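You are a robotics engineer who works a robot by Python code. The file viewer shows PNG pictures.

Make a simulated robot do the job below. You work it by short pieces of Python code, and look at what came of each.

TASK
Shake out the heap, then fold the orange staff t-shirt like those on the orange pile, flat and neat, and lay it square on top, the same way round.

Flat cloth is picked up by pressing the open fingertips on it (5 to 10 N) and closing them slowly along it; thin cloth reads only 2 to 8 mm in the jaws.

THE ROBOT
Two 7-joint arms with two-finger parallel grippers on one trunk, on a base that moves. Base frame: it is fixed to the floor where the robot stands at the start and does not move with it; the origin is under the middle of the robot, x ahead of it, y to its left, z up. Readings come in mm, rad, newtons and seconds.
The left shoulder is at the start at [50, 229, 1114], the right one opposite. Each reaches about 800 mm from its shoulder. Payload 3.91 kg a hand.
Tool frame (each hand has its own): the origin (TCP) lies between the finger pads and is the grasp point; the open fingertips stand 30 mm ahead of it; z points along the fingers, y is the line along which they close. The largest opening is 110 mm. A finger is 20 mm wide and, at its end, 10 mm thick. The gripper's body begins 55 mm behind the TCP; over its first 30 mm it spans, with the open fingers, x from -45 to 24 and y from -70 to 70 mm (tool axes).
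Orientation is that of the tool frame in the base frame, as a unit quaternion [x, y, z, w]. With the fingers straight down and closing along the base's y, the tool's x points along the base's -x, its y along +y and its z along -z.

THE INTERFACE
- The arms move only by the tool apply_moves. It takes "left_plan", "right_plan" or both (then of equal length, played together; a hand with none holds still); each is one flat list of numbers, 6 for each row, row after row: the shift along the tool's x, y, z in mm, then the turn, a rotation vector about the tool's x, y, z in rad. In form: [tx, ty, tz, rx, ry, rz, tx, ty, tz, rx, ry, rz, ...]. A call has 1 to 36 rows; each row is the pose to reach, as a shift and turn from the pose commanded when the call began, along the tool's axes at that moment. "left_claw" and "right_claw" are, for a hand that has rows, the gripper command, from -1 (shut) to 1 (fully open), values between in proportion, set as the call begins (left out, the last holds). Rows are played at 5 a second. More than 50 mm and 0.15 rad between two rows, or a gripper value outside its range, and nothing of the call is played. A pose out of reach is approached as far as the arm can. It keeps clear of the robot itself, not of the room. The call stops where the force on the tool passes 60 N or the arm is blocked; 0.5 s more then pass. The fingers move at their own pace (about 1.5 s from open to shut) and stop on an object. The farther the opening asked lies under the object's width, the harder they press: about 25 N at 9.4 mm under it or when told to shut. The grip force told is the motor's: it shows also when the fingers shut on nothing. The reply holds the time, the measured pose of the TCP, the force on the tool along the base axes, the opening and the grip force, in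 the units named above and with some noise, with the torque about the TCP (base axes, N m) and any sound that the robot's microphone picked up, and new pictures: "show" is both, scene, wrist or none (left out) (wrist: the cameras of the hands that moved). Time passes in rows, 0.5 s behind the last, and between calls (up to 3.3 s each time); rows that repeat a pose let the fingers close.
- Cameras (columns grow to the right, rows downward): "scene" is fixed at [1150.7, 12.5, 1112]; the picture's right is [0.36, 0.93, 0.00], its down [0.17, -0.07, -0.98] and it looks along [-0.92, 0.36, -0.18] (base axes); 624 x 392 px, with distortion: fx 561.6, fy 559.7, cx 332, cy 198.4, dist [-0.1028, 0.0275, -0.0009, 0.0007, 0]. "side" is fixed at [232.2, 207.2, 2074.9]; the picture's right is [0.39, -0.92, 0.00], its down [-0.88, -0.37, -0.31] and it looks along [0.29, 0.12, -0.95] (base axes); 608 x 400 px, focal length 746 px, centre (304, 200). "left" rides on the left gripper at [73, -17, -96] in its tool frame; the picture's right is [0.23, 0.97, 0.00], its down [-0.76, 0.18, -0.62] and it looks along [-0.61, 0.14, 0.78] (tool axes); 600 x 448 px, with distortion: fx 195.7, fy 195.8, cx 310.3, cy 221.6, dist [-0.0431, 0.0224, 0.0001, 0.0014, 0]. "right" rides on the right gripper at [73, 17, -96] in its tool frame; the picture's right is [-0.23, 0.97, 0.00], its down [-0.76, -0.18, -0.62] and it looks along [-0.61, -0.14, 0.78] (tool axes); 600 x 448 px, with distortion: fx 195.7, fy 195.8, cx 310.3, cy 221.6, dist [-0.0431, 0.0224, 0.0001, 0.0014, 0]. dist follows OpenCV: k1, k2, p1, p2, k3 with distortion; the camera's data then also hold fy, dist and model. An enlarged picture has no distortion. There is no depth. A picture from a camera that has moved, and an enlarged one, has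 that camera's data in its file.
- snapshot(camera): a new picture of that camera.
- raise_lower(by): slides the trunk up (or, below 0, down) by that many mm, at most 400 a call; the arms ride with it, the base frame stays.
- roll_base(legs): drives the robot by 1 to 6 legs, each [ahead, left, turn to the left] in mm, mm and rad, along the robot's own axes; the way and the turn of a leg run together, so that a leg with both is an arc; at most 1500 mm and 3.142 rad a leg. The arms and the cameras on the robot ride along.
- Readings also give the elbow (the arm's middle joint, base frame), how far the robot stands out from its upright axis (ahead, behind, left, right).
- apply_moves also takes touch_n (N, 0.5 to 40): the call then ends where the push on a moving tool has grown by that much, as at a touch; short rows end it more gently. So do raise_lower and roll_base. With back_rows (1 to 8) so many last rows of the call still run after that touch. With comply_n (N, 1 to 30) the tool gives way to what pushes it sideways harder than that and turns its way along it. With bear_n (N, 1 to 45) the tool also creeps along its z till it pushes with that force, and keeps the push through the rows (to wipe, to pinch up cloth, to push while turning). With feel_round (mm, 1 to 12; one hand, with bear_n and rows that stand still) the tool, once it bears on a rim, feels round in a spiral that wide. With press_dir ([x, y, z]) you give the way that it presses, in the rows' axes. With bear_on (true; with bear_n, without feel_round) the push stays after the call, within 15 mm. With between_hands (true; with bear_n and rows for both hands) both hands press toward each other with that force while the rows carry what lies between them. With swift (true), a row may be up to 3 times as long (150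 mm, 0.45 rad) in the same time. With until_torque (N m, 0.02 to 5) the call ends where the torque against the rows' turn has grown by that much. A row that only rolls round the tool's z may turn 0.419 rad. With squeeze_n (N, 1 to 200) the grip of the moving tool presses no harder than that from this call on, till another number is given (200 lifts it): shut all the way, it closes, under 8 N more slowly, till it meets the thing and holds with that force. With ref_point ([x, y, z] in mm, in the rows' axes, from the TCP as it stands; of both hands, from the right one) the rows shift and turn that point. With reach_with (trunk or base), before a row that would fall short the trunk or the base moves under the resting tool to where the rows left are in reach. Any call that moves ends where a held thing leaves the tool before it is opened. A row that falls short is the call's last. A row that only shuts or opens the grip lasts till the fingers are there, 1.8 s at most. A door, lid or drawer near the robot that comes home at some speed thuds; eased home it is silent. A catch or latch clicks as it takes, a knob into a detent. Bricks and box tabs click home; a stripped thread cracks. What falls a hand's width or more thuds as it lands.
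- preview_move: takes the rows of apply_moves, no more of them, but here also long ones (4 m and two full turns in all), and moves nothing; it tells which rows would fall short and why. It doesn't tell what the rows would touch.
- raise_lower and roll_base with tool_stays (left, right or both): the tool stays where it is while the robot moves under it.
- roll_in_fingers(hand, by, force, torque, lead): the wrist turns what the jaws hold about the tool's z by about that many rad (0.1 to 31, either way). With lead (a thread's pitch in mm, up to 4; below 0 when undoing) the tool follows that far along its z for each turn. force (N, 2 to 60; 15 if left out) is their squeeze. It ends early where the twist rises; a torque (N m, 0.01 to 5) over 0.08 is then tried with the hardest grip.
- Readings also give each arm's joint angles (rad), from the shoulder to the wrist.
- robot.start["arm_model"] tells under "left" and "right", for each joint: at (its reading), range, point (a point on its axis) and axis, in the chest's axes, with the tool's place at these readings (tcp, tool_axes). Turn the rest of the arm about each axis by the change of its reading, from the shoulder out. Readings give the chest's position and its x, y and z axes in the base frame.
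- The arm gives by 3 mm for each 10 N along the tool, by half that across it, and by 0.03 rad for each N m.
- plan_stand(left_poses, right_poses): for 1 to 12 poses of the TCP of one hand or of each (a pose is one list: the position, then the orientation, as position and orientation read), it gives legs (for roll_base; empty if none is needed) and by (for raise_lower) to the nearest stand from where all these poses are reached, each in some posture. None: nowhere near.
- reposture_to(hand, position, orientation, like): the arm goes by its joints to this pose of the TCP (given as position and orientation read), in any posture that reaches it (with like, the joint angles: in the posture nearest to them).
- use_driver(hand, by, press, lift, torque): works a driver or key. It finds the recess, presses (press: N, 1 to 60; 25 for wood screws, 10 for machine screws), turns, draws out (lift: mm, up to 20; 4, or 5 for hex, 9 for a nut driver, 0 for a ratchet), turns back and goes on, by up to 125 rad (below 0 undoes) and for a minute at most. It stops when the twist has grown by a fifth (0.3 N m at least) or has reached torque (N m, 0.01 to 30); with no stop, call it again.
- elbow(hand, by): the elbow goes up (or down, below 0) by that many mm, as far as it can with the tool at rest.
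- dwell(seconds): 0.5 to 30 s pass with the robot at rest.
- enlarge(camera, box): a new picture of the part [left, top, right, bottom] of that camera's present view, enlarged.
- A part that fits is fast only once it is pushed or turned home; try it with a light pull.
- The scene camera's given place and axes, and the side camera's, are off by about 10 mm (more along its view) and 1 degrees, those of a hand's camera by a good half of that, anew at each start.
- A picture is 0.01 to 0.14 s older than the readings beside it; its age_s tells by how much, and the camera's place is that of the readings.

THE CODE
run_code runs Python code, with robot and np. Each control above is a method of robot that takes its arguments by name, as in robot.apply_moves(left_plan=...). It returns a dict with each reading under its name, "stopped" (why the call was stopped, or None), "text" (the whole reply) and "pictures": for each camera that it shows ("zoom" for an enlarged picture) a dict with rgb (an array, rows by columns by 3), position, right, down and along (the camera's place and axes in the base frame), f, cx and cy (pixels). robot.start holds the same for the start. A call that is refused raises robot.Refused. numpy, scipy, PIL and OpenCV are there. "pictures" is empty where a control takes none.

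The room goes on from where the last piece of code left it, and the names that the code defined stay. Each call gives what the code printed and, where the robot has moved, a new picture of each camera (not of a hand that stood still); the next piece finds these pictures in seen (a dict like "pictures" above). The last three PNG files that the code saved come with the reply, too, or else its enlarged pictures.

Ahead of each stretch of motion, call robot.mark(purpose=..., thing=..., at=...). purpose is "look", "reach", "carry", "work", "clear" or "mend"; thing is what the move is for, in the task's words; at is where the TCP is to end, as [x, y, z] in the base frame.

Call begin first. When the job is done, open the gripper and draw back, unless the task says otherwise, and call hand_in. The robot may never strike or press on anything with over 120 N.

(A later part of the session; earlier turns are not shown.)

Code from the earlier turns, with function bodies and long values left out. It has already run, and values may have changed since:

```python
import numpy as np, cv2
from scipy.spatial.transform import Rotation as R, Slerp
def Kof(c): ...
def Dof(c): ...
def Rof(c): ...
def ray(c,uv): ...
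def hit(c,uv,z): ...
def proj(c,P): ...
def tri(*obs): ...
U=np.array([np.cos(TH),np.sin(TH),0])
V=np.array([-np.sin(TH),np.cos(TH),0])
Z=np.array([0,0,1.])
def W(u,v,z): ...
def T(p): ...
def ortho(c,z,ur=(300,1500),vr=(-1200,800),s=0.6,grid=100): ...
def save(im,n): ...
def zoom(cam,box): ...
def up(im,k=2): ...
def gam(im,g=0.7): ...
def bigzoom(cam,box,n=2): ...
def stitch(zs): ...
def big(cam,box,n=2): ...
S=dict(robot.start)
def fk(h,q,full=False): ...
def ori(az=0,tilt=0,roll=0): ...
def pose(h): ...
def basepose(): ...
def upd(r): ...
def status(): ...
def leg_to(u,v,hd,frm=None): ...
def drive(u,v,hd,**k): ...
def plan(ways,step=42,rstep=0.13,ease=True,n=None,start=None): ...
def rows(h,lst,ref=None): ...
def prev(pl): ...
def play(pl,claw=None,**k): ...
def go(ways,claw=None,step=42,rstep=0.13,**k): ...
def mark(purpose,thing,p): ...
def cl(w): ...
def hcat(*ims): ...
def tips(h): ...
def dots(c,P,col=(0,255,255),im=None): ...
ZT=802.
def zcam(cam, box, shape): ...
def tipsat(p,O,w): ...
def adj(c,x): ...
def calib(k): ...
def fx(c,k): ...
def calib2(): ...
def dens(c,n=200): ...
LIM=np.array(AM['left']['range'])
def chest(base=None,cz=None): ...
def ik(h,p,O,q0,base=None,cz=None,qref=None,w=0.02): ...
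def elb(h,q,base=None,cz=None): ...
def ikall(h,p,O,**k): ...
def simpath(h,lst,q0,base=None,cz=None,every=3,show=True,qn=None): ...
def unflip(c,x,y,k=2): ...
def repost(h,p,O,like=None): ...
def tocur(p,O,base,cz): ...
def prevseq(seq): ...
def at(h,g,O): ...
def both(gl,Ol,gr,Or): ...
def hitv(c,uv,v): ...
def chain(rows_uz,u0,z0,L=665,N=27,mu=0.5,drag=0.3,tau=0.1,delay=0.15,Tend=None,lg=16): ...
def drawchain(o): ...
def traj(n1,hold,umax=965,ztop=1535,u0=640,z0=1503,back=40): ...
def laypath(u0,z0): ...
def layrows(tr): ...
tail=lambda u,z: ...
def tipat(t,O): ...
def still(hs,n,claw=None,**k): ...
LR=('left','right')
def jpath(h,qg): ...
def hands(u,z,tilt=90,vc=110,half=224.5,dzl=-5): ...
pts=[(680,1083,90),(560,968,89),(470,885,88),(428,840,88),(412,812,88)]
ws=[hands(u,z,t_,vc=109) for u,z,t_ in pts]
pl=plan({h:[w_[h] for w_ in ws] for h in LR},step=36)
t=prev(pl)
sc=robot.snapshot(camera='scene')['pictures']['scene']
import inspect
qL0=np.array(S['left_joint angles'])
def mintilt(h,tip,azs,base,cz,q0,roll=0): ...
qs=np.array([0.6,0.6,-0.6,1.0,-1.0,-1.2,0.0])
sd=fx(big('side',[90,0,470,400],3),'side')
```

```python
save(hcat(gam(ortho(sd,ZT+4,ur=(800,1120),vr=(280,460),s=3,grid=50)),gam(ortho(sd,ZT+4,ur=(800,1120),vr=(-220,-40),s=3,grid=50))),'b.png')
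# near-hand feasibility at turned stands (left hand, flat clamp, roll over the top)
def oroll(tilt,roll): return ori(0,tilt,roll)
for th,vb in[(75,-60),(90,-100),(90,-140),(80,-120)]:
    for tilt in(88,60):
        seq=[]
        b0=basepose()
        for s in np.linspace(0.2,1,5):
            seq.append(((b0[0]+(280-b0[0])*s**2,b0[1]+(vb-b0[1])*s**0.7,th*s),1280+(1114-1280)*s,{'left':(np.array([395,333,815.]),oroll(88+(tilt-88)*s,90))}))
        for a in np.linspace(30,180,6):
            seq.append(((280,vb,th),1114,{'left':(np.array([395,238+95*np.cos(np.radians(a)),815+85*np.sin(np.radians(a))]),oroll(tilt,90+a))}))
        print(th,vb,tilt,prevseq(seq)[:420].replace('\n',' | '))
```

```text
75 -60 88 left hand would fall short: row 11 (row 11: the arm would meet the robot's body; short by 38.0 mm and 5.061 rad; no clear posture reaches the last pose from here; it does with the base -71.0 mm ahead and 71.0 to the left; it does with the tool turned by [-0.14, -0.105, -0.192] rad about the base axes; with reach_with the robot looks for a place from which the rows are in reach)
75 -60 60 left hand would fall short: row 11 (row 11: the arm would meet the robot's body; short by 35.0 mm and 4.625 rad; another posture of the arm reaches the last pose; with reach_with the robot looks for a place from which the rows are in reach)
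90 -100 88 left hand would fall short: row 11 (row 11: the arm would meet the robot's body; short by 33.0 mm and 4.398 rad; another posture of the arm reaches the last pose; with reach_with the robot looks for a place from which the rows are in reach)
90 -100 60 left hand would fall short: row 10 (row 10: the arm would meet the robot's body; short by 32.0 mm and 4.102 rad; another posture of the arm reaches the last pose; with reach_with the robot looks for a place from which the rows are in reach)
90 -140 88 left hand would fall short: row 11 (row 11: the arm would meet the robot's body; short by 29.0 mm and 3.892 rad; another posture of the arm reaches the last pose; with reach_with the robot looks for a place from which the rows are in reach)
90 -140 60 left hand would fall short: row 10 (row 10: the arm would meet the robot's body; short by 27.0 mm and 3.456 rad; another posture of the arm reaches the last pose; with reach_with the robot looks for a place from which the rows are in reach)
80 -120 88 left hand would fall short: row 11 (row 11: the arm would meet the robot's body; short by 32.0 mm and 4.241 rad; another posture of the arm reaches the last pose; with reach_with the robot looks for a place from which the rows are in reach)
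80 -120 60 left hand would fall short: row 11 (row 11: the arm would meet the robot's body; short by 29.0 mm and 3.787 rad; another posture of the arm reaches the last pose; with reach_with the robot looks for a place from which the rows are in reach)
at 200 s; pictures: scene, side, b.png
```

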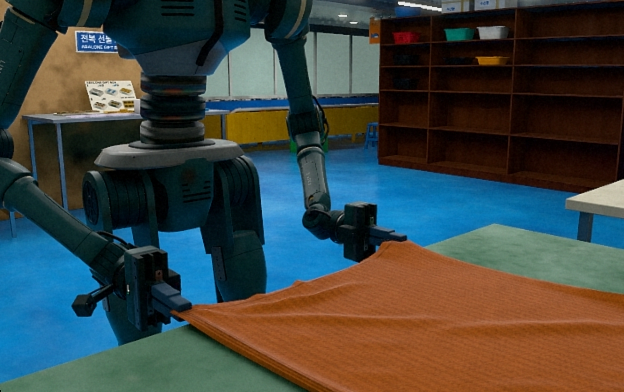

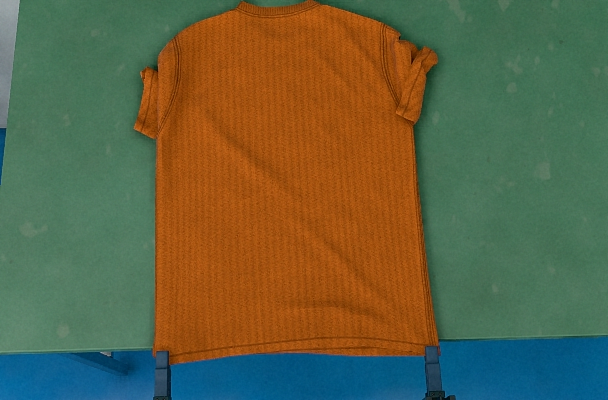

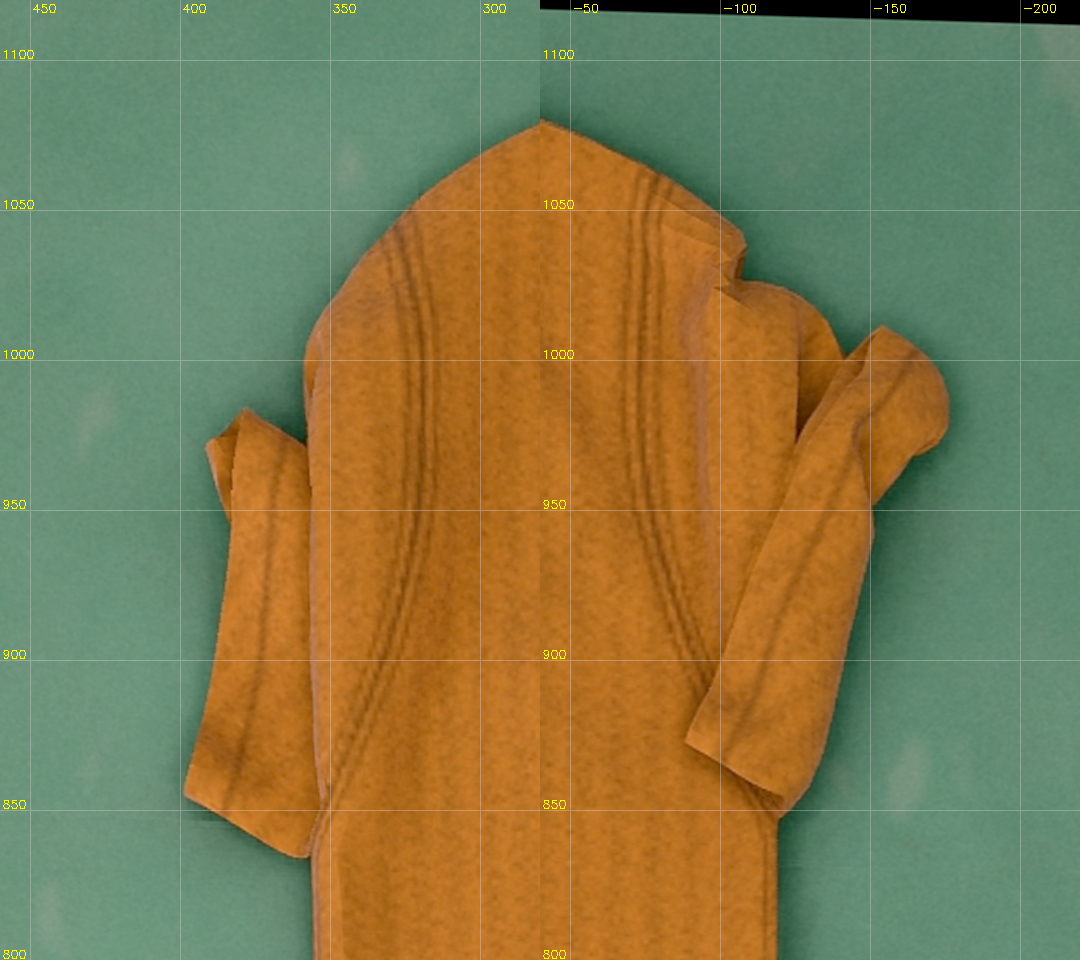

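```python
def rows(h,lst,ref=None):
    p0,o0=ref or pose(h);out=[];last=np.zeros(3)
    for p,o in lst:
        rv=R.from_matrix(o0.T@o).as_rotvec();n=np.linalg.norm(rv)
        if n>1e-6:
            alt=rv*(1-2*np.pi/n)
            if np.linalg.norm(alt-last)<np.linalg.norm(rv-last): rv=alt
        last=rv;out+=list(o0.T@(p-p0))+list(rv)
    return [float(x) for x in out]
def arcbase(b0,b1,s):
    l=leg_to(*b1,frm=b0);th=l[2]*s;d=np.array(l[:2])*s
    if abs(th)>1e-5:
        A=np.array([[np.sin(th),-(1-np.cos(th))],[1-np.cos(th),np.sin(th)]])/th;d=A@d
    a=np.radians(b0[2]);d=np.array([[np.cos(a),-np.sin(a)],[np.sin(a),np.cos(a)]])@d
    return (b0[0]+d[0],b0[1]+d[1],b0[2]+np.degrees(th))
b0=basepose()
for th,vb in[(90,-80),(90,-110),(80,-110)]:
    B=(270,vb,th);seq=[]
    pL=np.array([385,339,802.])
    seq.append((b0,1114,{'left':(pL,ori(0,88,90))}))
    for s in np.linspace(0.2,1,5): seq.append((arcbase(b0,B,s),1114,{'left':(pL,ori(0,88,90))}))
    for a in np.linspace(30,180,6):
        seq.append((B,1114,{'left':(np.array([385,244+95*np.cos(np.radians(a)),808+85*np.sin(np.radians(a))]),ori(0,88,90+a))}))
    print(th,vb,prevseq(seq)[:420].replace('\n',' | '))
    q=qL0
    for b,cz,d in seq:
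        q,e,a=ik('left',*d['left'],q,base=b,cz=cz)
        if th==90 and vb==-110: print(np.round(b),q.round(2),round(e,1),elb('left',q,b,cz).round())
```

```text
90 -80 every row is in reach
90 -110 every row is in reach
[ 42. 107.   0.] [-0.56  0.69 -0.47  2.16 -1.53 -0.74  0.31] 0.0 [-23. 526. 897.]
[54. 38. 18.] [-0.28  0.73 -0.54  2.04 -1.47 -0.42  0.37] 0.0 [-77. 445. 880.]
[ 88. -23.  36.] [ 0.1   0.75 -0.8   1.87 -1.71 -0.22  0.74] 0.0 [-95. 376. 880.]
[138. -71.  54.] [ 0.67  0.73 -1.39  1.67 -2.08 -0.32  1.38] 0.0 [-82. 342. 925.]
[ 201. -101.   72.] [ 1.03  0.51 -1.8   1.44 -2.34 -0.5   1.83] 0.0 [-56. 285. 965.]
[ 270. -110.   90.] [ 1.17  0.24 -2.02  1.2  -2.5  -0.72  2.12] 0.0 [-14. 218. 988.]
[ 270 -110   90] [ 1.18  0.35 -1.87  1.42 -2.65 -0.55  1.7 ] 0.0 [-47. 214. 996.]
[ 270 -110   90] [ 1.11  0.44 -1.72  1.64 -2.85 -0.37  1.31] 0.0 [-74. 198. 984.]
[ 270 -110   90] [ 1.05  0.5  -1.68  1.83 -2.85 -0.23  0.72] 0.0 [-90. 183. 971.]
[ 270 -110   90] [ 0.92  0.53 -1.65  1.95 -2.85 -0.13  0.07] 0.0 [-98. 159. 944.]
[ 270 -110   90] [ 0.77  0.53 -1.64  1.96 -2.85 -0.12 -0.59] 0.0 [-99. 133. 914.]
[ 270 -110   90] [ 0.69  0.51 -1.66  1.86 -2.85 -0.2  -1.21] 0.0 [-93. 116. 896.]
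80 -110 every row is in reach
at 200 s; pictures: scene, side
```

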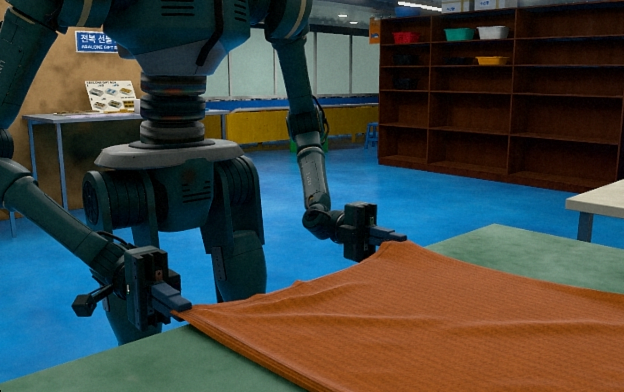

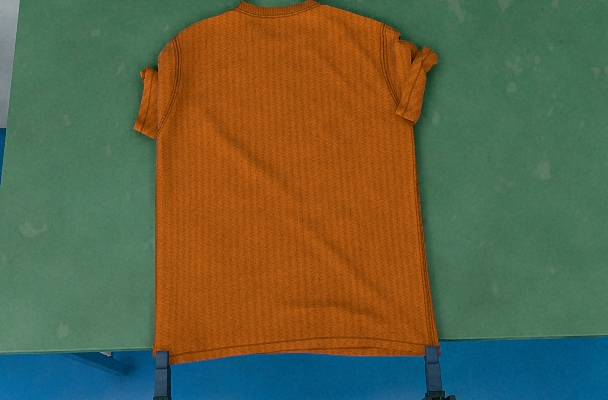

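```python
pl=plan({'left':[((384,339,802),None)],'right':[((393,-107,807),None)]},step=7)
print(len(pl['left']),prev(pl))
mark('work','orange staff t-shirt',(393,-107,807))
play(pl);status()
sd=fx(big('side',[90,0,470,400],2),'side');save(ortho(sd,ZT+4,ur=(360,1130),vr=(-260,480),s=1.3,grid=50),'b.png')
```

```text
5 right hand would fall short: row 3, 4, 5 (row 3: the arm would meet the robot's body; short by 5.0 mm and 0.0 rad; the last pose is in reach with the trunk moved by -50.0 mm; with reach_with the robot looks for a place from which the rows are in reach)
left [393.4 337.  804.2] z [ 1.   -0.   -0.03] y [0.03 0.   1.  ] F [-0.4 -0.8 -1. ] w 3.0 gf 24.7 q [-0.32  0.48 -0.64  1.45 -2.03 -0.86  0.9 ] elb [  19.  469. 1009.]
right [ 405.1 -111.4  810.7] z [ 1.   -0.   -0.04] y [-0.04  0.   -1.  ] F [ 0.5 -0.2 -0.6] w 2.7 gf 25.1 q [-0.3   0.47 -0.65  1.47 -1.98 -0.84  0.83] elb [  27. -251. 1006.]
base [ 41.8 106.8   0. ] chest z 1280.4 stopped None t 200.5
at 201 s; pictures: scene, right, left, side, b.png
```

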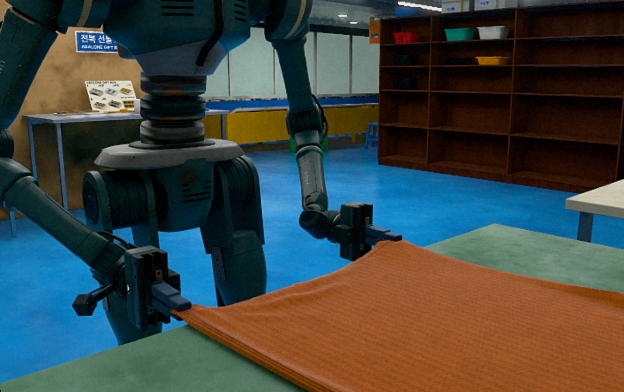

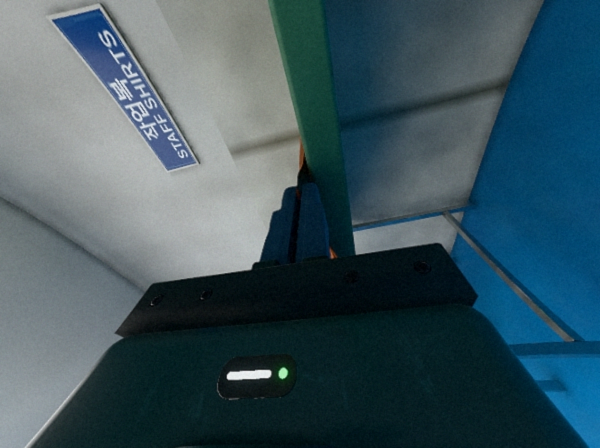

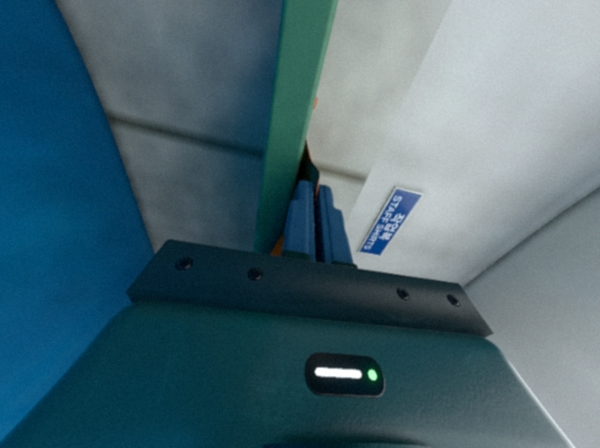

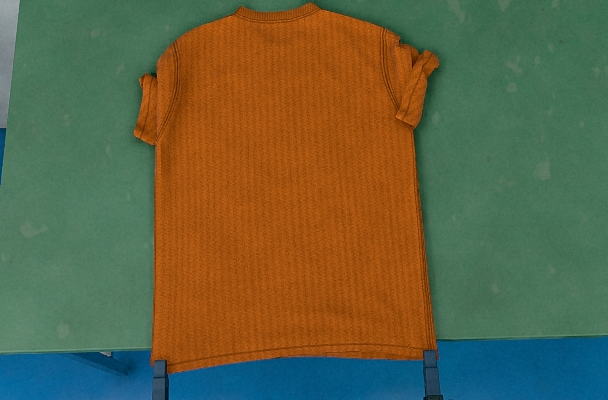

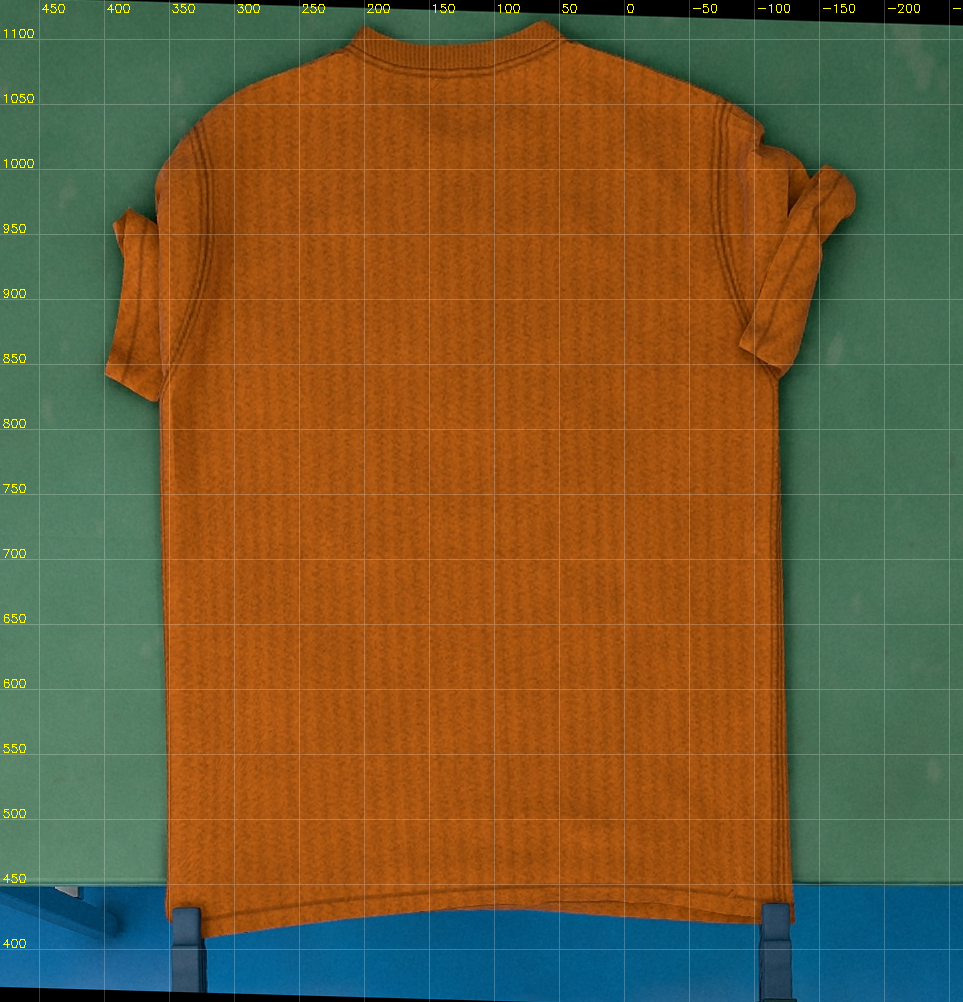

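```python
mark('work','orange staff t-shirt',(394,-108,808))
upd(robot.raise_lower(by=-166,tool_stays='both'));status()
pl=plan({'left':[((385,338,803),ori(0,88,90))],'right':[((393,-108,808),ori(0,88,-90))]},step=6)
t=prev(pl);print(len(pl['left']),t)
if 'every row' in t: play(pl);status()
sd=fx(big('side',[90,0,470,400],2),'side');save(ortho(sd,ZT+4,ur=(360,1130),vr=(-260,480),s=1.3,grid=50),'b.png')
```

```text
left [393.2 336.7 804.7] z [ 1.   -0.   -0.04] y [0.04 0.   1.  ] F [-0. -1. -1.] w 3.0 gf 25.3 q [-0.62  0.52 -0.33  2.16 -1.59 -0.55  0.27] elb [-49. 485. 883.]
right [ 404.6 -112.2  810.7] z [ 1.   -0.   -0.04] y [-0.04 -0.   -1.  ] F [ 0.4 -0.2 -0.7] w 2.7 gf 25.1 q [-0.56  0.52 -0.38  2.16 -1.49 -0.59  0.18] elb [ -34. -270.  875.]
base [ 41.8 106.8   0. ] chest z 1115.8 stopped None t 203.8
4 every row is in reach
left [385.2 337.7 802.6] z [ 1.    0.   -0.03] y [ 0.03 -0.    1.  ] F [ 0.1 -0.7 -1. ] w 3.0 gf 24.9 q [-0.64  0.53 -0.34  2.15 -1.64 -0.58  0.32] elb [-54. 486. 887.]
right [ 393.3 -108.2  807.6] z [ 1.    0.01 -0.03] y [-0.03 -0.   -1.  ] F [ 0.7 -0.1 -0.7] w 2.7 gf 25.6 q [-0.59  0.53 -0.39  2.17 -1.55 -0.61  0.22] elb [ -40. -273.  880.]
base [ 41.8 106.8   0. ] chest z 1115.8 stopped None t 205.5
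at 206 s; pictures: scene, right, left, side, b.png
```

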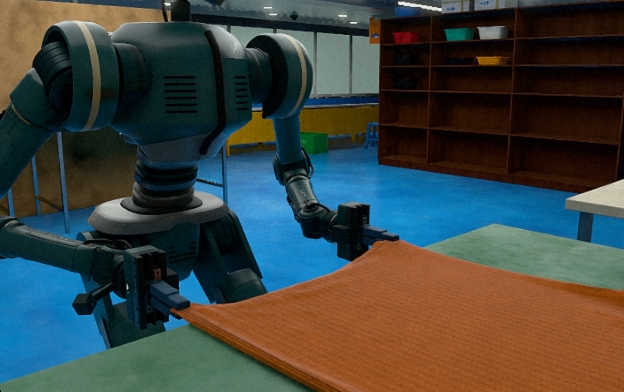

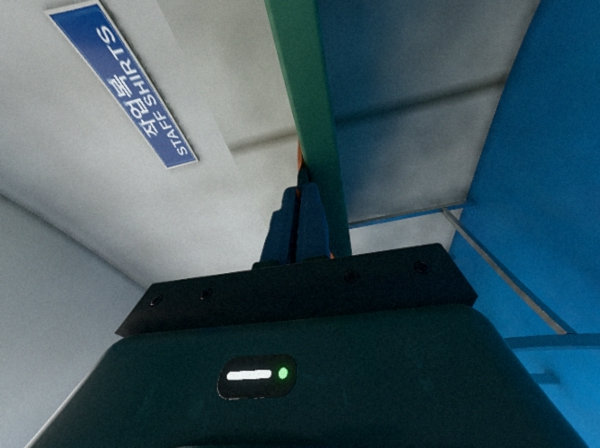

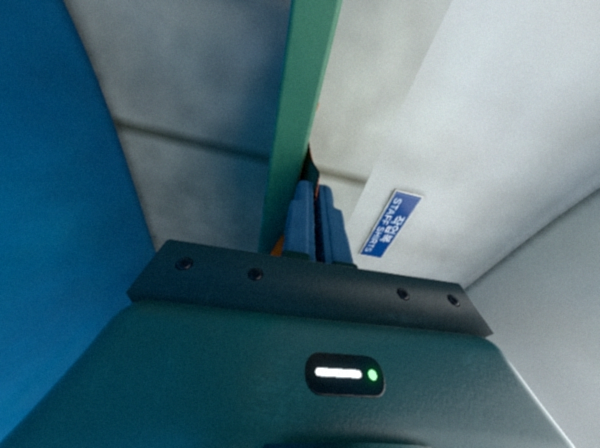

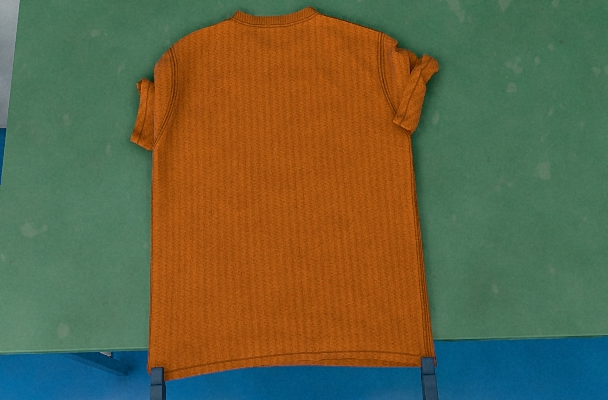

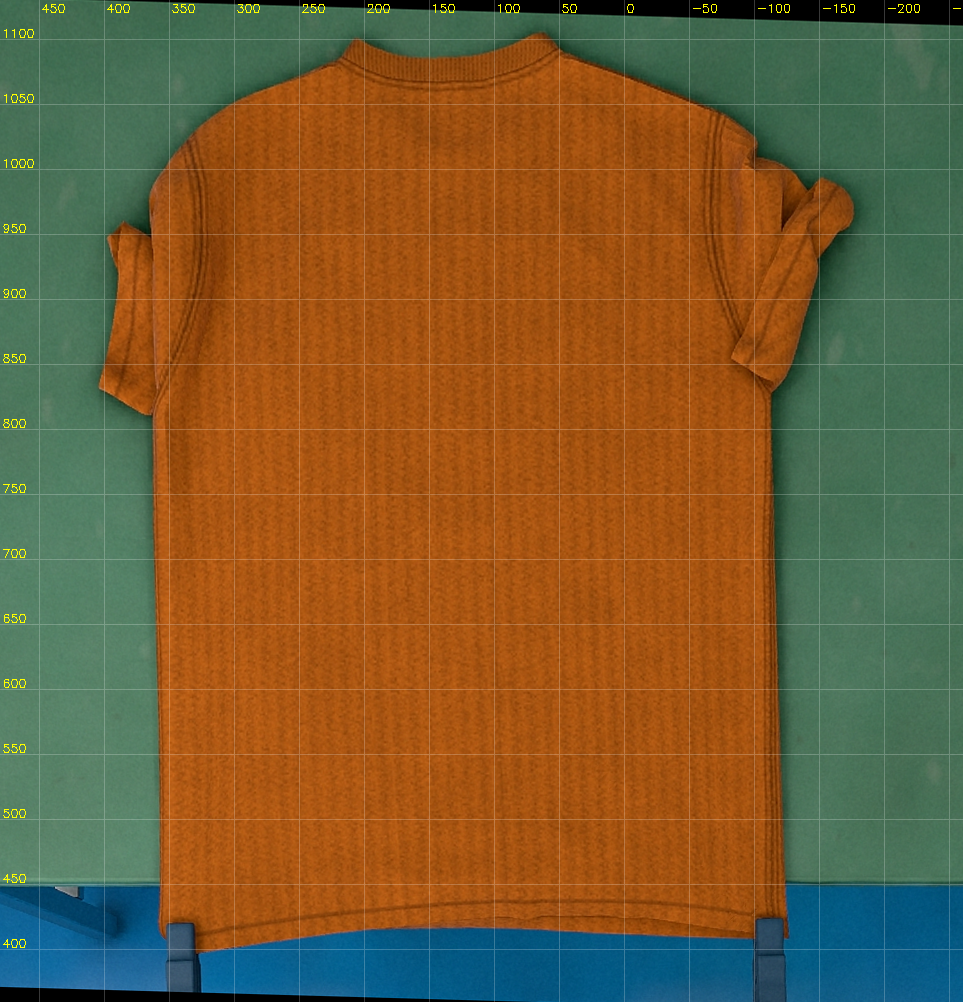

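```python
pR,OR=pose('right')
relR=plan({'right':[((368,-110,805),None),((360,-150,870),ori(0,80,-70)),((470,-320,985),ori(0,25,0))]})
print(len(relR['right']),prev(relR))
q,w=simpath('right',relR['right'],S['right_joint angles'],every=4)
B1=(270,-100,90)
far=[tipat((935,385,ZT+100),ori(90,15,0)),tipat((935,385,ZT),ori(90,15,0)),tipat((930,370,ZT+100),ori(90,20,0)),tipat((925,258,ZT+195),ori(90,30,0)),tipat((930,150,ZT+110),ori(90,35,0)),tipat((935,47,ZT+20),ori(90,35,0))]
p1,O1=relR['right'][-1];c,Rc=chest();c1,R1=chest(B1)
st=(c1+R1@Rc.T@(p1-c),R1@Rc.T@O1);print(st[0])
pf=plan({'right':far},start={'right':st})
q,w=simpath('right',pf['right'],q,base=B1,every=3)
seq=[(basepose(),1116,{'right':x}) for x in relR['right'][::3]]+[(B1,1116,{'right':x}) for x in far]
print(prevseq(seq))
```

```text
17 right hand would fall short: row 5, 6, 7, 8, 9, 10, 11, 12, 13, 14, 15, 16, 17 (row 5: joint 4 at its end (1 is at the shoulder); short by 16.0 mm and 0.087 rad; another posture of the arm reaches the last pose; with reach_with the robot looks for a place from which the rows are in reach)
    [ 374. -109.  805.] [-0.63  0.56 -0.41  2.18 -1.62 -0.65  0.28] 0.0 0.0 [ -51. -280.  890.]
    [ 360. -161.  881.] [-0.83  0.75 -0.13  2.5  -1.   -0.69  0.31] 11.3 0.05 [ -63. -332.  947.]
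    [ 376. -215.  934.] [-0.87  1.04  0.48  2.5   0.23 -0.78  0.18] 55.8 0.14 [ -10. -395. 1006.]
    [ 416. -270.  972.] [-0.75  1.32  0.84  2.47  0.96 -1.32  0.45] 0.0 0.0 [  60. -426. 1062.]
    [ 470. -320.  985.] [-0.61  1.58  0.74  2.01  1.44 -1.3   0.47] 0.0 0.0 [ 113. -432. 1120.]
[696.81169999 328.10403933 985.        ]
    [717. 332. 985.] [-0.59  1.57  0.72  1.95  1.46 -1.3   0.39] 0.0 0.0 [ 809.  -30. 1119.]
    [836. 357. 976.] [-0.62  1.68  0.64  1.47  1.67 -1.23 -0.04] 0.0 0.0 [ 806.  -11. 1143.]
    [935. 377. 925.] [-1.12  1.97  0.69  0.8   2.16 -1.14 -0.53] 0.0 0.0 [ 780.   76. 1160.]
    [934. 374. 858.] [-1.14  2.1   0.18  0.83  2.75 -0.86 -0.75] 0.0 0.0 [ 764.  104. 1165.]
    [928. 333. 970.] [-0.3   1.95 -0.17  1.18  2.32 -0.93 -0.53] 0.0 0.0 [ 788.    2. 1217.]
    [ 925.  228. 1020.] [ 0.52  2.14 -0.93  1.53  2.43 -0.85 -0.67] 0.0 0.0 [ 769. -115. 1255.]
    [930. 137. 940.] [ 0.97  2.21 -1.48  1.67  2.43 -0.7  -0.93] 0.0 0.0 [ 759. -189. 1213.]
    [934.  45. 860.] [ 1.33  2.32 -1.89  1.63  2.37 -0.71 -1.18] 0.0 0.0 [ 738. -243. 1157.]
    [935.  30. 847.] [ 1.39  2.35 -1.94  1.61  2.35 -0.73 -1.21] 0.0 0.0 [ 734. -252. 1144.]
right hand would fall short: row 3, 4, 5, 6, 7 (row 3: joint 4 at its end (1 is at the shoulder); short by 54.0 mm and 0.332 rad; another posture of the arm reaches the last pose; with reach_with the robot looks for a place from which the rows are in reach)
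at 206 s; pictures: scene, side
```

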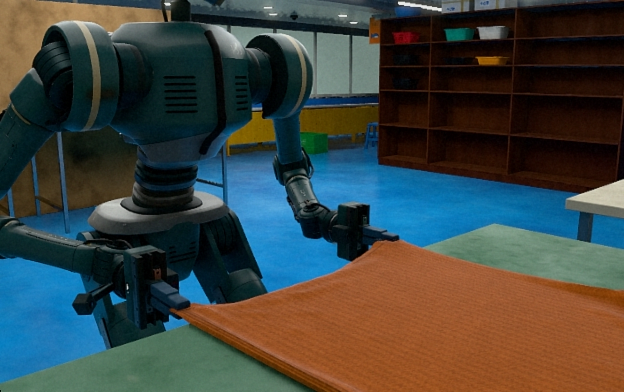

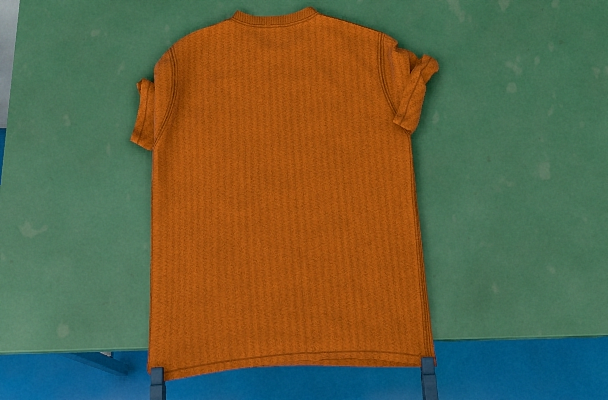

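```python
relR=plan({'right':[((370,-112,805),None),((385,-250,838),ori(0,82,-68)),((455,-330,915),ori(0,55,-28)),((500,-330,985),ori(0,25,0))]})
print(len(relR['right']),prev(relR))
q,w=simpath('right',relR['right'],S['right_joint angles'],every=3)
seq=[(basepose(),1116,{'right':x}) for x in relR['right'][::2]]+[(B1,1116,{'right':x}) for x in far]
print(prevseq(seq))
print([ (p+30*O[:,2]).round().tolist() for p,O in relR['right']])
```

```text
18 every row is in reach
    [ 374. -110.  805.] [-0.64  0.56 -0.41  2.18 -1.62 -0.65  0.29] 0.0 0.0 [ -51. -281.  891.]
    [ 379. -216.  827.] [-0.85  0.83 -0.05  2.24 -1.4  -0.57  0.73] 0.0 0.0 [ -53. -350.  962.]
    [ 402. -286.  860.] [-1.09  1.04  0.38  2.29 -0.8  -0.49  0.82] 0.0 0.0 [ -33. -393. 1029.]
    [ 437. -323.  894.] [-1.14  1.14  0.74  2.27  0.27 -0.48  0.35] 0.0 0.0 [  -8. -410. 1054.]
    [ 466. -330.  930.] [-0.89  1.27  0.8   2.19  0.92 -0.83  0.18] 0.0 0.0 [  39. -422. 1055.]
    [ 490. -330.  966.] [-0.68  1.54  0.73  2.02  1.29 -1.12  0.37] 0.0 0.0 [ 106. -432. 1110.]
    [ 500. -330.  985.] [-0.64  1.7   0.7   1.89  1.51 -1.19  0.43] 0.0 0.0 [ 136. -428. 1149.]
every row is in reach
[[404.0, -110.0, 804.0], [402.0, -138.0, 807.0], [405.0, -177.0, 815.0], [409.0, -216.0, 823.0], [415.0, -250.0, 834.0], [422.0, -270.0, 842.0], [431.0, -287.0, 851.0], [441.0, -303.0, 861.0], [452.0, -315.0, 870.0], [463.0, -324.0, 880.0], [473.0, -329.0, 890.0], [481.0, -330.0, 900.0], [488.0, -331.0, 910.0], [495.0, -331.0, 920.0], [501.0, -331.0, 930.0], [506.0, -331.0, 941.0], [511.0, -330.0, 952.0], [513.0, -330.0, 958.0]]
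at 206 s; pictures: scene, side
```

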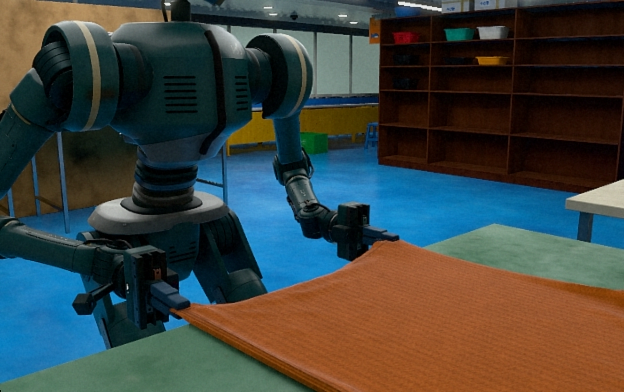

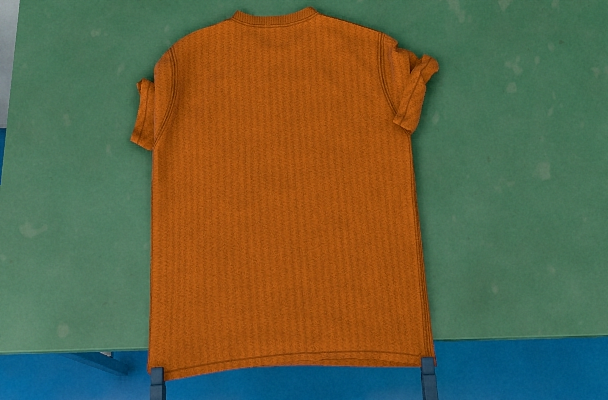

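```python
mark('clear','orange staff t-shirt',(500,-330,985))
pl={'right':[pose('right')]*3+relR['right']}
play(pl,claw={'right':cl(48)});status()
sd=fx(big('side',[90,0,470,400],2),'side');save(ortho(sd,ZT+4,ur=(360,1130),vr=(-260,480),s=1.3,grid=50),'b.png')
sc=fx(zoom('scene',[100,220,330,364]),'scene');save(gam(sc['rgb']),'a.png')
```

```text
left [385.3 337.6 802.5] z [ 1.    0.   -0.03] y [ 0.03 -0.    1.  ] F [ 0.1 -0.5 -1.1] w 3.0 gf 25.1 q [-0.64  0.52 -0.34  2.16 -1.63 -0.58  0.31] elb [-54. 487. 885.]
right [ 498.6 -330.3  985. ] z [ 0.42  0.   -0.91] y [-0.    1.    0.01] F [ 0.1 -0.3 -0.7] w 48.3 gf 0.0 q [-0.74  1.67  0.83  1.89  1.5  -1.23  0.42] elb [ 135. -428. 1138.]
base [ 41.8 106.8   0. ] chest z 1114.5 stopped None t 210.9
at 211 s; pictures: scene, right, side, b.png, a.png
```

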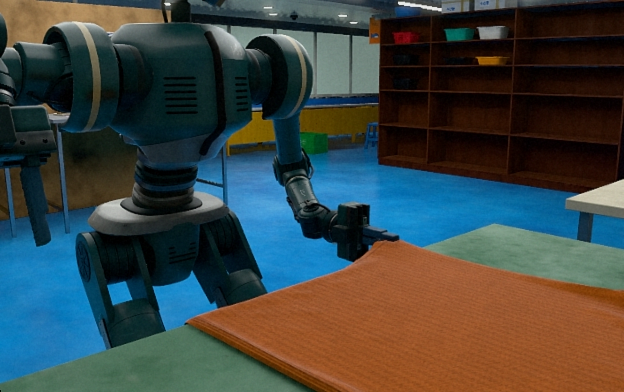

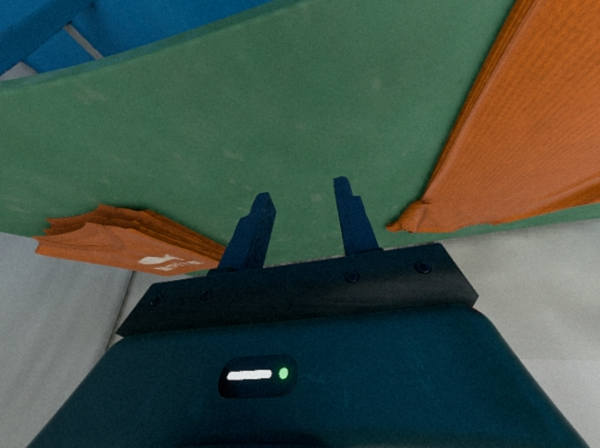

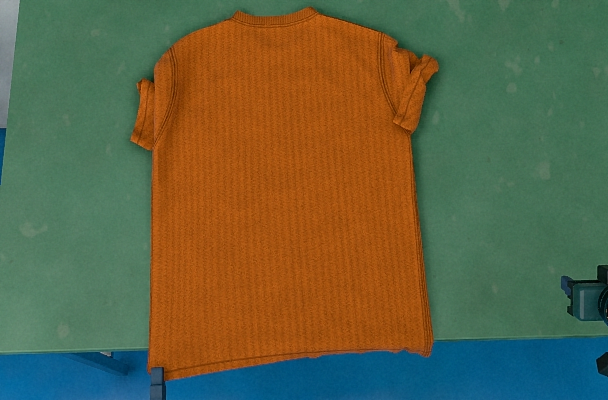

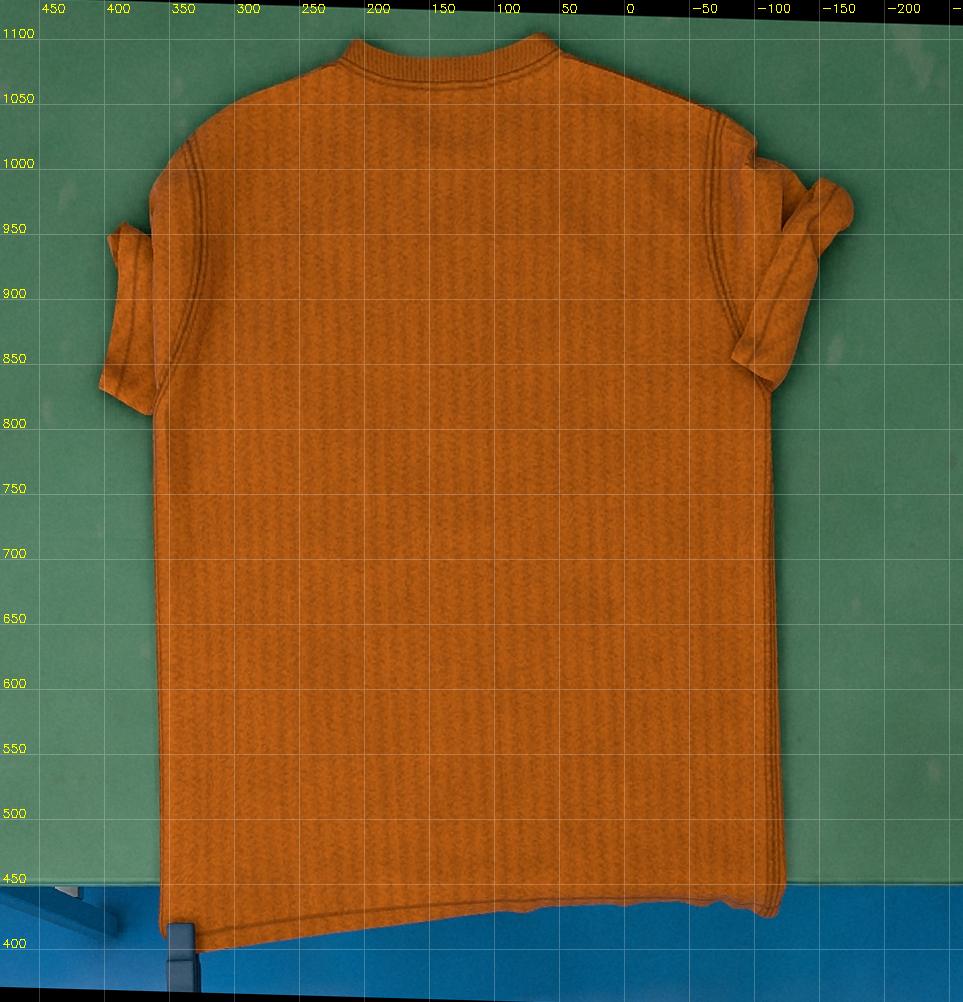

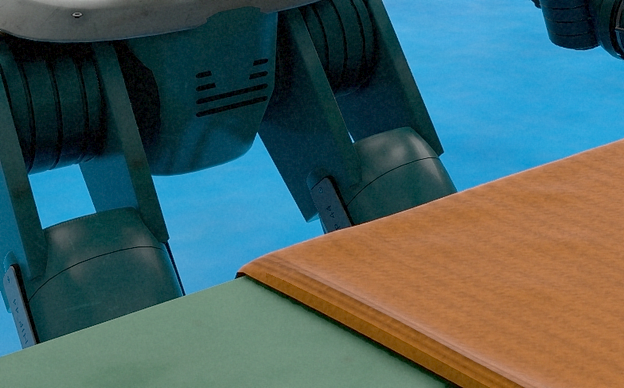

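```python
sc=fx(big('scene',[0,130,320,392],2),'scene')
def onplane(c,axis,val,ar,zr,s=2,grid=50):
    A=np.arange(ar[0],ar[1],1/s);Zs=np.arange(zr[1],zr[0],-1/s);zz,aa=np.meshgrid(Zs,A,indexing='ij')
    Pw=(val*U+aa[...,None]*V if axis=='u' else val*V+aa[...,None]*U)+zz[...,None]*Z
    px=proj(c,Pw.reshape(-1,3)).reshape(*aa.shape,2).astype(np.float32)
    im=cv2.remap(c['rgb'],px[...,0],px[...,1],cv2.INTER_CUBIC);im=np.ascontiguousarray(gam(im));ov=im.copy()
    for z in range(int(np.ceil(zr[0]/grid))*grid,int(zr[1]),grid):
        y=int((zr[1]-z)*s);cv2.line(ov,(0,y),(im.shape[1],y),(255,255,255),1);cv2.putText(im,str(z),(2,y-2),0,0.4,(255,255,0),1);cv2.putText(ov,str(z),(2,y-2),0,0.4,(255,255,0),1)
    for a in range(int(np.ceil(ar[0]/grid))*grid,int(ar[1]),grid):
        x=int((a-ar[0])*s);cv2.line(ov,(x,0),(x,im.shape[0]),(255,255,255),1);cv2.putText(im,str(a),(x+2,12),0,0.4,(255,255,0),1);cv2.putText(ov,str(a),(x+2,12),0,0.4,(255,255,0),1)
    return cv2.addWeighted(im,0.7,ov,0.3,0)
save(onplane(sc,'u',42,(-200,450),(550,1000),s=1.6),'a.png')
print(S['stands out'])
```

```text
[480.0, 300.0, 440.0, 600.0]
at 211 s; pictures: a.png
```

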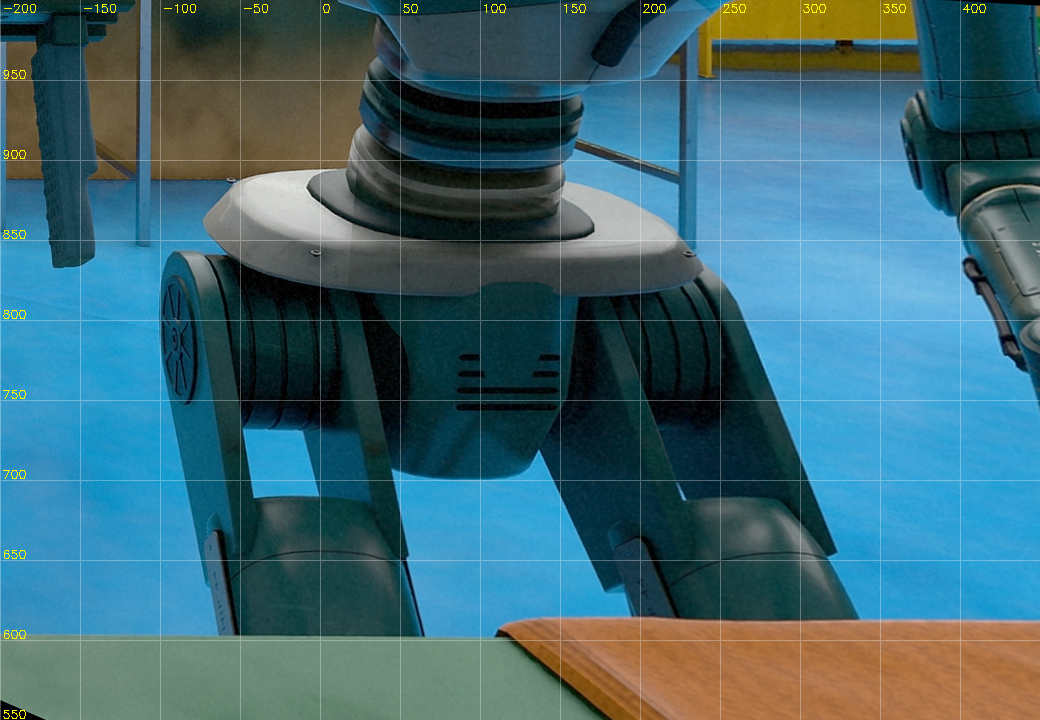

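```python
b0=basepose();pL,OL=pose('left');pR,OR=pose('right')
for B in[(238,-80,90),(238,-100,90),(238,-120,90),(238,-90,80)]:
    seq=[]
    for s in np.linspace(0.2,1,5): seq.append((arcbase(b0,B,s),1114,{'left':(pL,OL)}))
    for a in np.linspace(22.5,180,8):
        seq.append((B,1114,{'left':(np.array([385,244+95*np.cos(np.radians(a)),808+85*np.sin(np.radians(a))]),ori(0,88,90+a))}))
    print(B,'L',prevseq(seq)[:300])
    for t in(15,22,30):
        far=[tipat((935,385,ZT+70),ori(90,t,0)),tipat((935,385,ZT-5),ori(90,t,0)),tipat((930,370,ZT+100),ori(90,t,0)),tipat((925,258,ZT+195),ori(90,30,0)),tipat((930,150,ZT+110),ori(90,35,0)),tipat((935,47,ZT+25),ori(90,35,0))]
        print('   R',t,prevseq([(B,1114,{'right':x}) for x in far])[:160])
print([np.round(arcbase(b0,(238,-100,90),s)).tolist() for s in np.linspace(0,1,6)])
```

```text
(238, -80, 90) L every row is in reach
   R 15 right hand would fall short: row 2 (row 2: joint 1, 5 at its end (1 is at the shoulder); short by 48.0 mm and 0.0 rad; another posture of the arm reaches the la
   R 22 right hand would fall short: row 2 (row 2: joint 1, 5 at its end (1 is at the shoulder); short by 20.0 mm and 0.0 rad; another posture of the arm reaches the la
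   R 30 every row is in reach
(238, -100, 90) L every row is in reach
   R 15 right hand would fall short: row 1, 2, 3 (row 1: joint 1, 5 at its end (1 is at the shoulder); short by 7.0 mm and 0.0 rad; another posture of the arm reaches t
   R 22 right hand would fall short: row 2, 3 (row 2: joint 1, 5 at its end (1 is at the shoulder); short by 51.0 mm and 0.0 rad; another posture of the arm reaches the
   R 30 right hand would fall short: row 2 (row 2: joint 1, 5 at its end (1 is at the shoulder); short by 29.0 mm and 0.0 rad; another posture of the arm reaches the la
(238, -120, 90) L every row is in reach
   R 15 right hand would fall short: row 1, 2, 3 (row 1: joint 1, 5 at its end (1 is at the shoulder); short by 22.0 mm and 0.017 rad; another posture of the arm reache
   R 22 right hand would fall short: row 1, 2, 3 (row 1: joint 1, 5 at its end (1 is at the shoulder); short by 7.0 mm and 0.0 rad; another posture of the arm reaches t
   R 30 right hand would fall short: row 2, 3 (row 2: joint 1, 5 at its end (1 is at the shoulder); short by 58.0 mm and 0.0 rad; another posture of the arm reaches the
(238, -90, 80) L every row is in reach
   R 15 right hand would fall short: row 1, 2, 3 (row 1: joint 1, 5 at its end (1 is at the shoulder); short by 30.0 mm and 0.035 rad; another posture of the arm reache
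   R 22 right hand would fall short: row 1, 2, 3 (row 1: joint 1, 5 at its end (1 is at the shoulder); short by 19.0 mm and 0.017 rad; another posture of the arm reache
   R 30 right hand would fall short: row 1, 2, 3 (row 1: joint 1, 5 at its end (1 is at the shoulder); short by 8.0 mm and 0.0 rad; another posture of the arm reaches t
[[42.0, 107.0, 0.0], [50.0, 44.0, 18.0], [77.0, -13.0, 36.0], [121.0, -58.0, 54.0], [176.0, -89.0, 72.0], [238.0, -100.0, 90.0]]
at 211 s; pictures: scene, side
```

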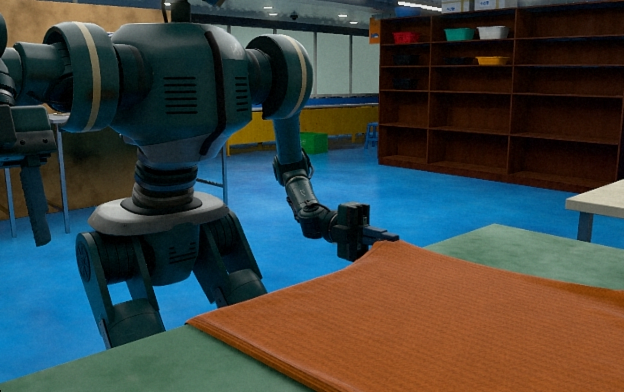

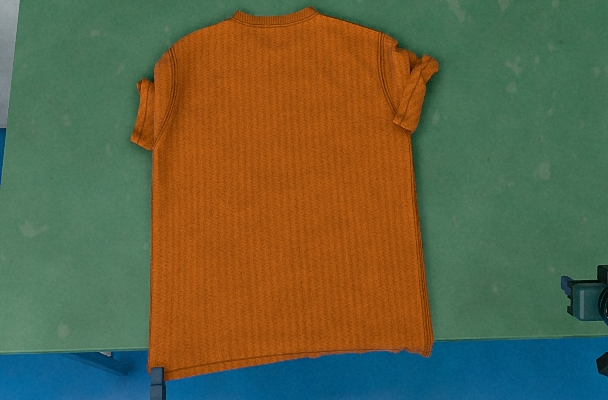

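```python
rng=np.random.default_rng(0)
def sols(h,p,O,base,cz,n=40):
    out=[]
    for i in range(n):
        q0=LIM[:,0]+(LIM[:,1]-LIM[:,0])*(0.1+0.8*rng.random(7))
        q,e,a=ik(h,p,O,q0,base=base,cz=cz,w=0.0015)
        if e<1 and a<0.01:
            m=np.min(np.minimum(q-LIM[:,0],LIM[:,1]-q)[[0,1,2,4,5,6]]);out.append((m,q))
    out.sort(key=lambda x:-x[0]);return out
B1=(238,-85,90)
for t in(15,25):
    p,O=tipat((935,385,ZT),ori(90,t,0));print(t)
    for m,q in sols('right',p,O,B1,1114,50)[:14]: print('  ',round(m,2),q.round(2),elb('right',q,B1,1114).round())
```

```text
15
   0.84 [ 1.27  1.14 -1.49  0.51  1.85 -1.17 -0.7 ] [ 741.  106. 1072.]
   0.81 [ 1.21  1.14 -1.33  0.51  1.74 -1.19 -0.7 ] [ 740.  105. 1066.]
   0.8 [ 1.17  1.13 -1.22  0.51  1.67 -1.21 -0.69] [ 740.  104. 1062.]
   0.7 [ 1.    1.08 -0.71  0.51  1.31 -1.31 -0.7 ] [ 734.  106. 1042.]
   0.69 [ 1.36  0.65  1.73  0.51 -1.27 -1.32 -1.22] [ 670.  195. 1063.]
   0.68 [1.35 0.65 1.7  0.5  1.91 1.33 1.92] [ 670.  194. 1061.]
   0.67 [ 1.34  0.65  1.66  0.51 -1.18 -1.34 -1.21] [ 669.  194. 1058.]
   0.67 [1.43 0.66 1.9  0.5  1.67 1.26 1.91] [ 673.  195. 1075.]
   0.66 [ 0.95  1.05 -0.51  0.51  1.16 -1.34 -0.72] [ 731.  108. 1034.]
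   0.66 [ 0.95  1.05 -0.5   0.51  1.16 -1.35 -0.72] [ 730.  109. 1033.]
   0.64 [1.3  0.65 1.57 0.5  2.07 1.36 1.94] [ 669.  192. 1052.]
   0.62 [ 0.92  1.   -0.28  0.51  0.97 -1.39 -0.74] [ 725.  113. 1024.]
   0.59 [ 0.93  1.01 -0.34  0.5  -2.12  1.38  2.41] [ 727.  112. 1027.]
   0.59 [ 0.93  1.02 -0.38  0.5  -2.09  1.37  2.41] [ 727.  111. 1028.]
25
   0.98 [ 1.04  1.3  -1.24  0.75  1.89 -0.99 -0.68] [ 760.   57. 1068.]
   0.87 [ 0.69  1.2  -0.54  0.75  1.51 -1.13 -0.66] [ 753.   55. 1032.]
   0.85 [ 1.21  1.3  -1.52  0.75  2.02 -0.95 -0.7 ] [ 761.   60. 1079.]
   0.79 [ 0.61  1.13 -0.26  0.75  1.31 -1.21 -0.67] [ 745.   59. 1013.]
   0.78 [ 0.6   1.12 -0.22  0.75  1.28 -1.23 -0.68] [ 744.   60. 1010.]
   0.76 [ 1.32  1.3  -1.7   0.75  2.1  -0.92 -0.72] [ 761.   62. 1086.]
   0.74 [ 0.59  1.08 -0.1   0.75  1.18 -1.27 -0.69] [ 739.   64. 1002.]
   0.72 [ 0.58  1.06 -0.04  0.75  1.12 -1.29 -0.7 ] [736.  66. 997.]
   0.71 [1.41 0.58 1.85 0.75 1.97 1.27 1.67] [ 654.  209. 1069.]
   0.7 [ 0.58  1.04 -0.    0.75  1.09 -1.3  -0.71] [734.  68. 994.]
   0.7 [ 0.58  1.04  0.01  0.75  1.07 -1.31 -0.71] [734.  69. 993.]
   0.66 [1.44 0.59 1.91 0.75 1.9  1.24 1.66] [ 656.  209. 1076.]
   0.65 [ 1.45  0.59  1.92  0.75 -1.25 -1.24 -1.48] [ 656.  209. 1077.]
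   0.61 [ 1.47  1.29 -1.95  0.75 -0.91  0.88  2.39] [ 760.   67. 1096.]
at 211 s; pictures: none, as the robot has not moved
```

```python
mark('reach','left sleeve of the orange staff t-shirt',(935,372,ZT+100))
r=drive(238,-85,90,tool_stays='left');status();print(r['text'][:300])
sd=fx(big('side',[90,0,470,400],2),'side');save(ortho(sd,ZT+4,ur=(360,1130),vr=(-260,480),s=1.3,grid=50),'b.png')
```

```text
left [393.5 330.5 802.2] z [ 1.   -0.01 -0.03] y [ 0.03 -0.    1.  ] F [ 0.5 -0.4 -0.4] w 3.0 gf 25.2 q [ 1.15  0.2  -2.02  1.27 -2.38 -0.64  1.99] elb [-24. 246. 982.]
right [688.1 357.  984.6] z [ 0.01  0.42 -0.91] y [-1.    0.02  0.  ] F [ 0.2  0.1 -0.7] w 48.3 gf 0.0 q [-0.74  1.66  0.83  1.9   1.49 -1.23  0.42] elb [ 777.  -10. 1137.]
base [235.7 -89.8  88.8] chest z 1114.2 stopped None t 223.7
clock: 223.7
left_position: [221.8, 463.5, 802.2]
left_orientation: [0.393, 0.599, 0.584, 0.382]
left_contact_force: [0.6, -0.2, -0.4]
left_wrist_torque: [0.0, -0.11, 0.02]
left_grip_width: 3.0
left_gripper_force: 25.2
left_joint angles: [1.154, 0.195, -2.021, 1.271, -2.384, -0.639, 1.99]
left_elbow
at 224 s; pictures: scene, right, left, side, b.png
```

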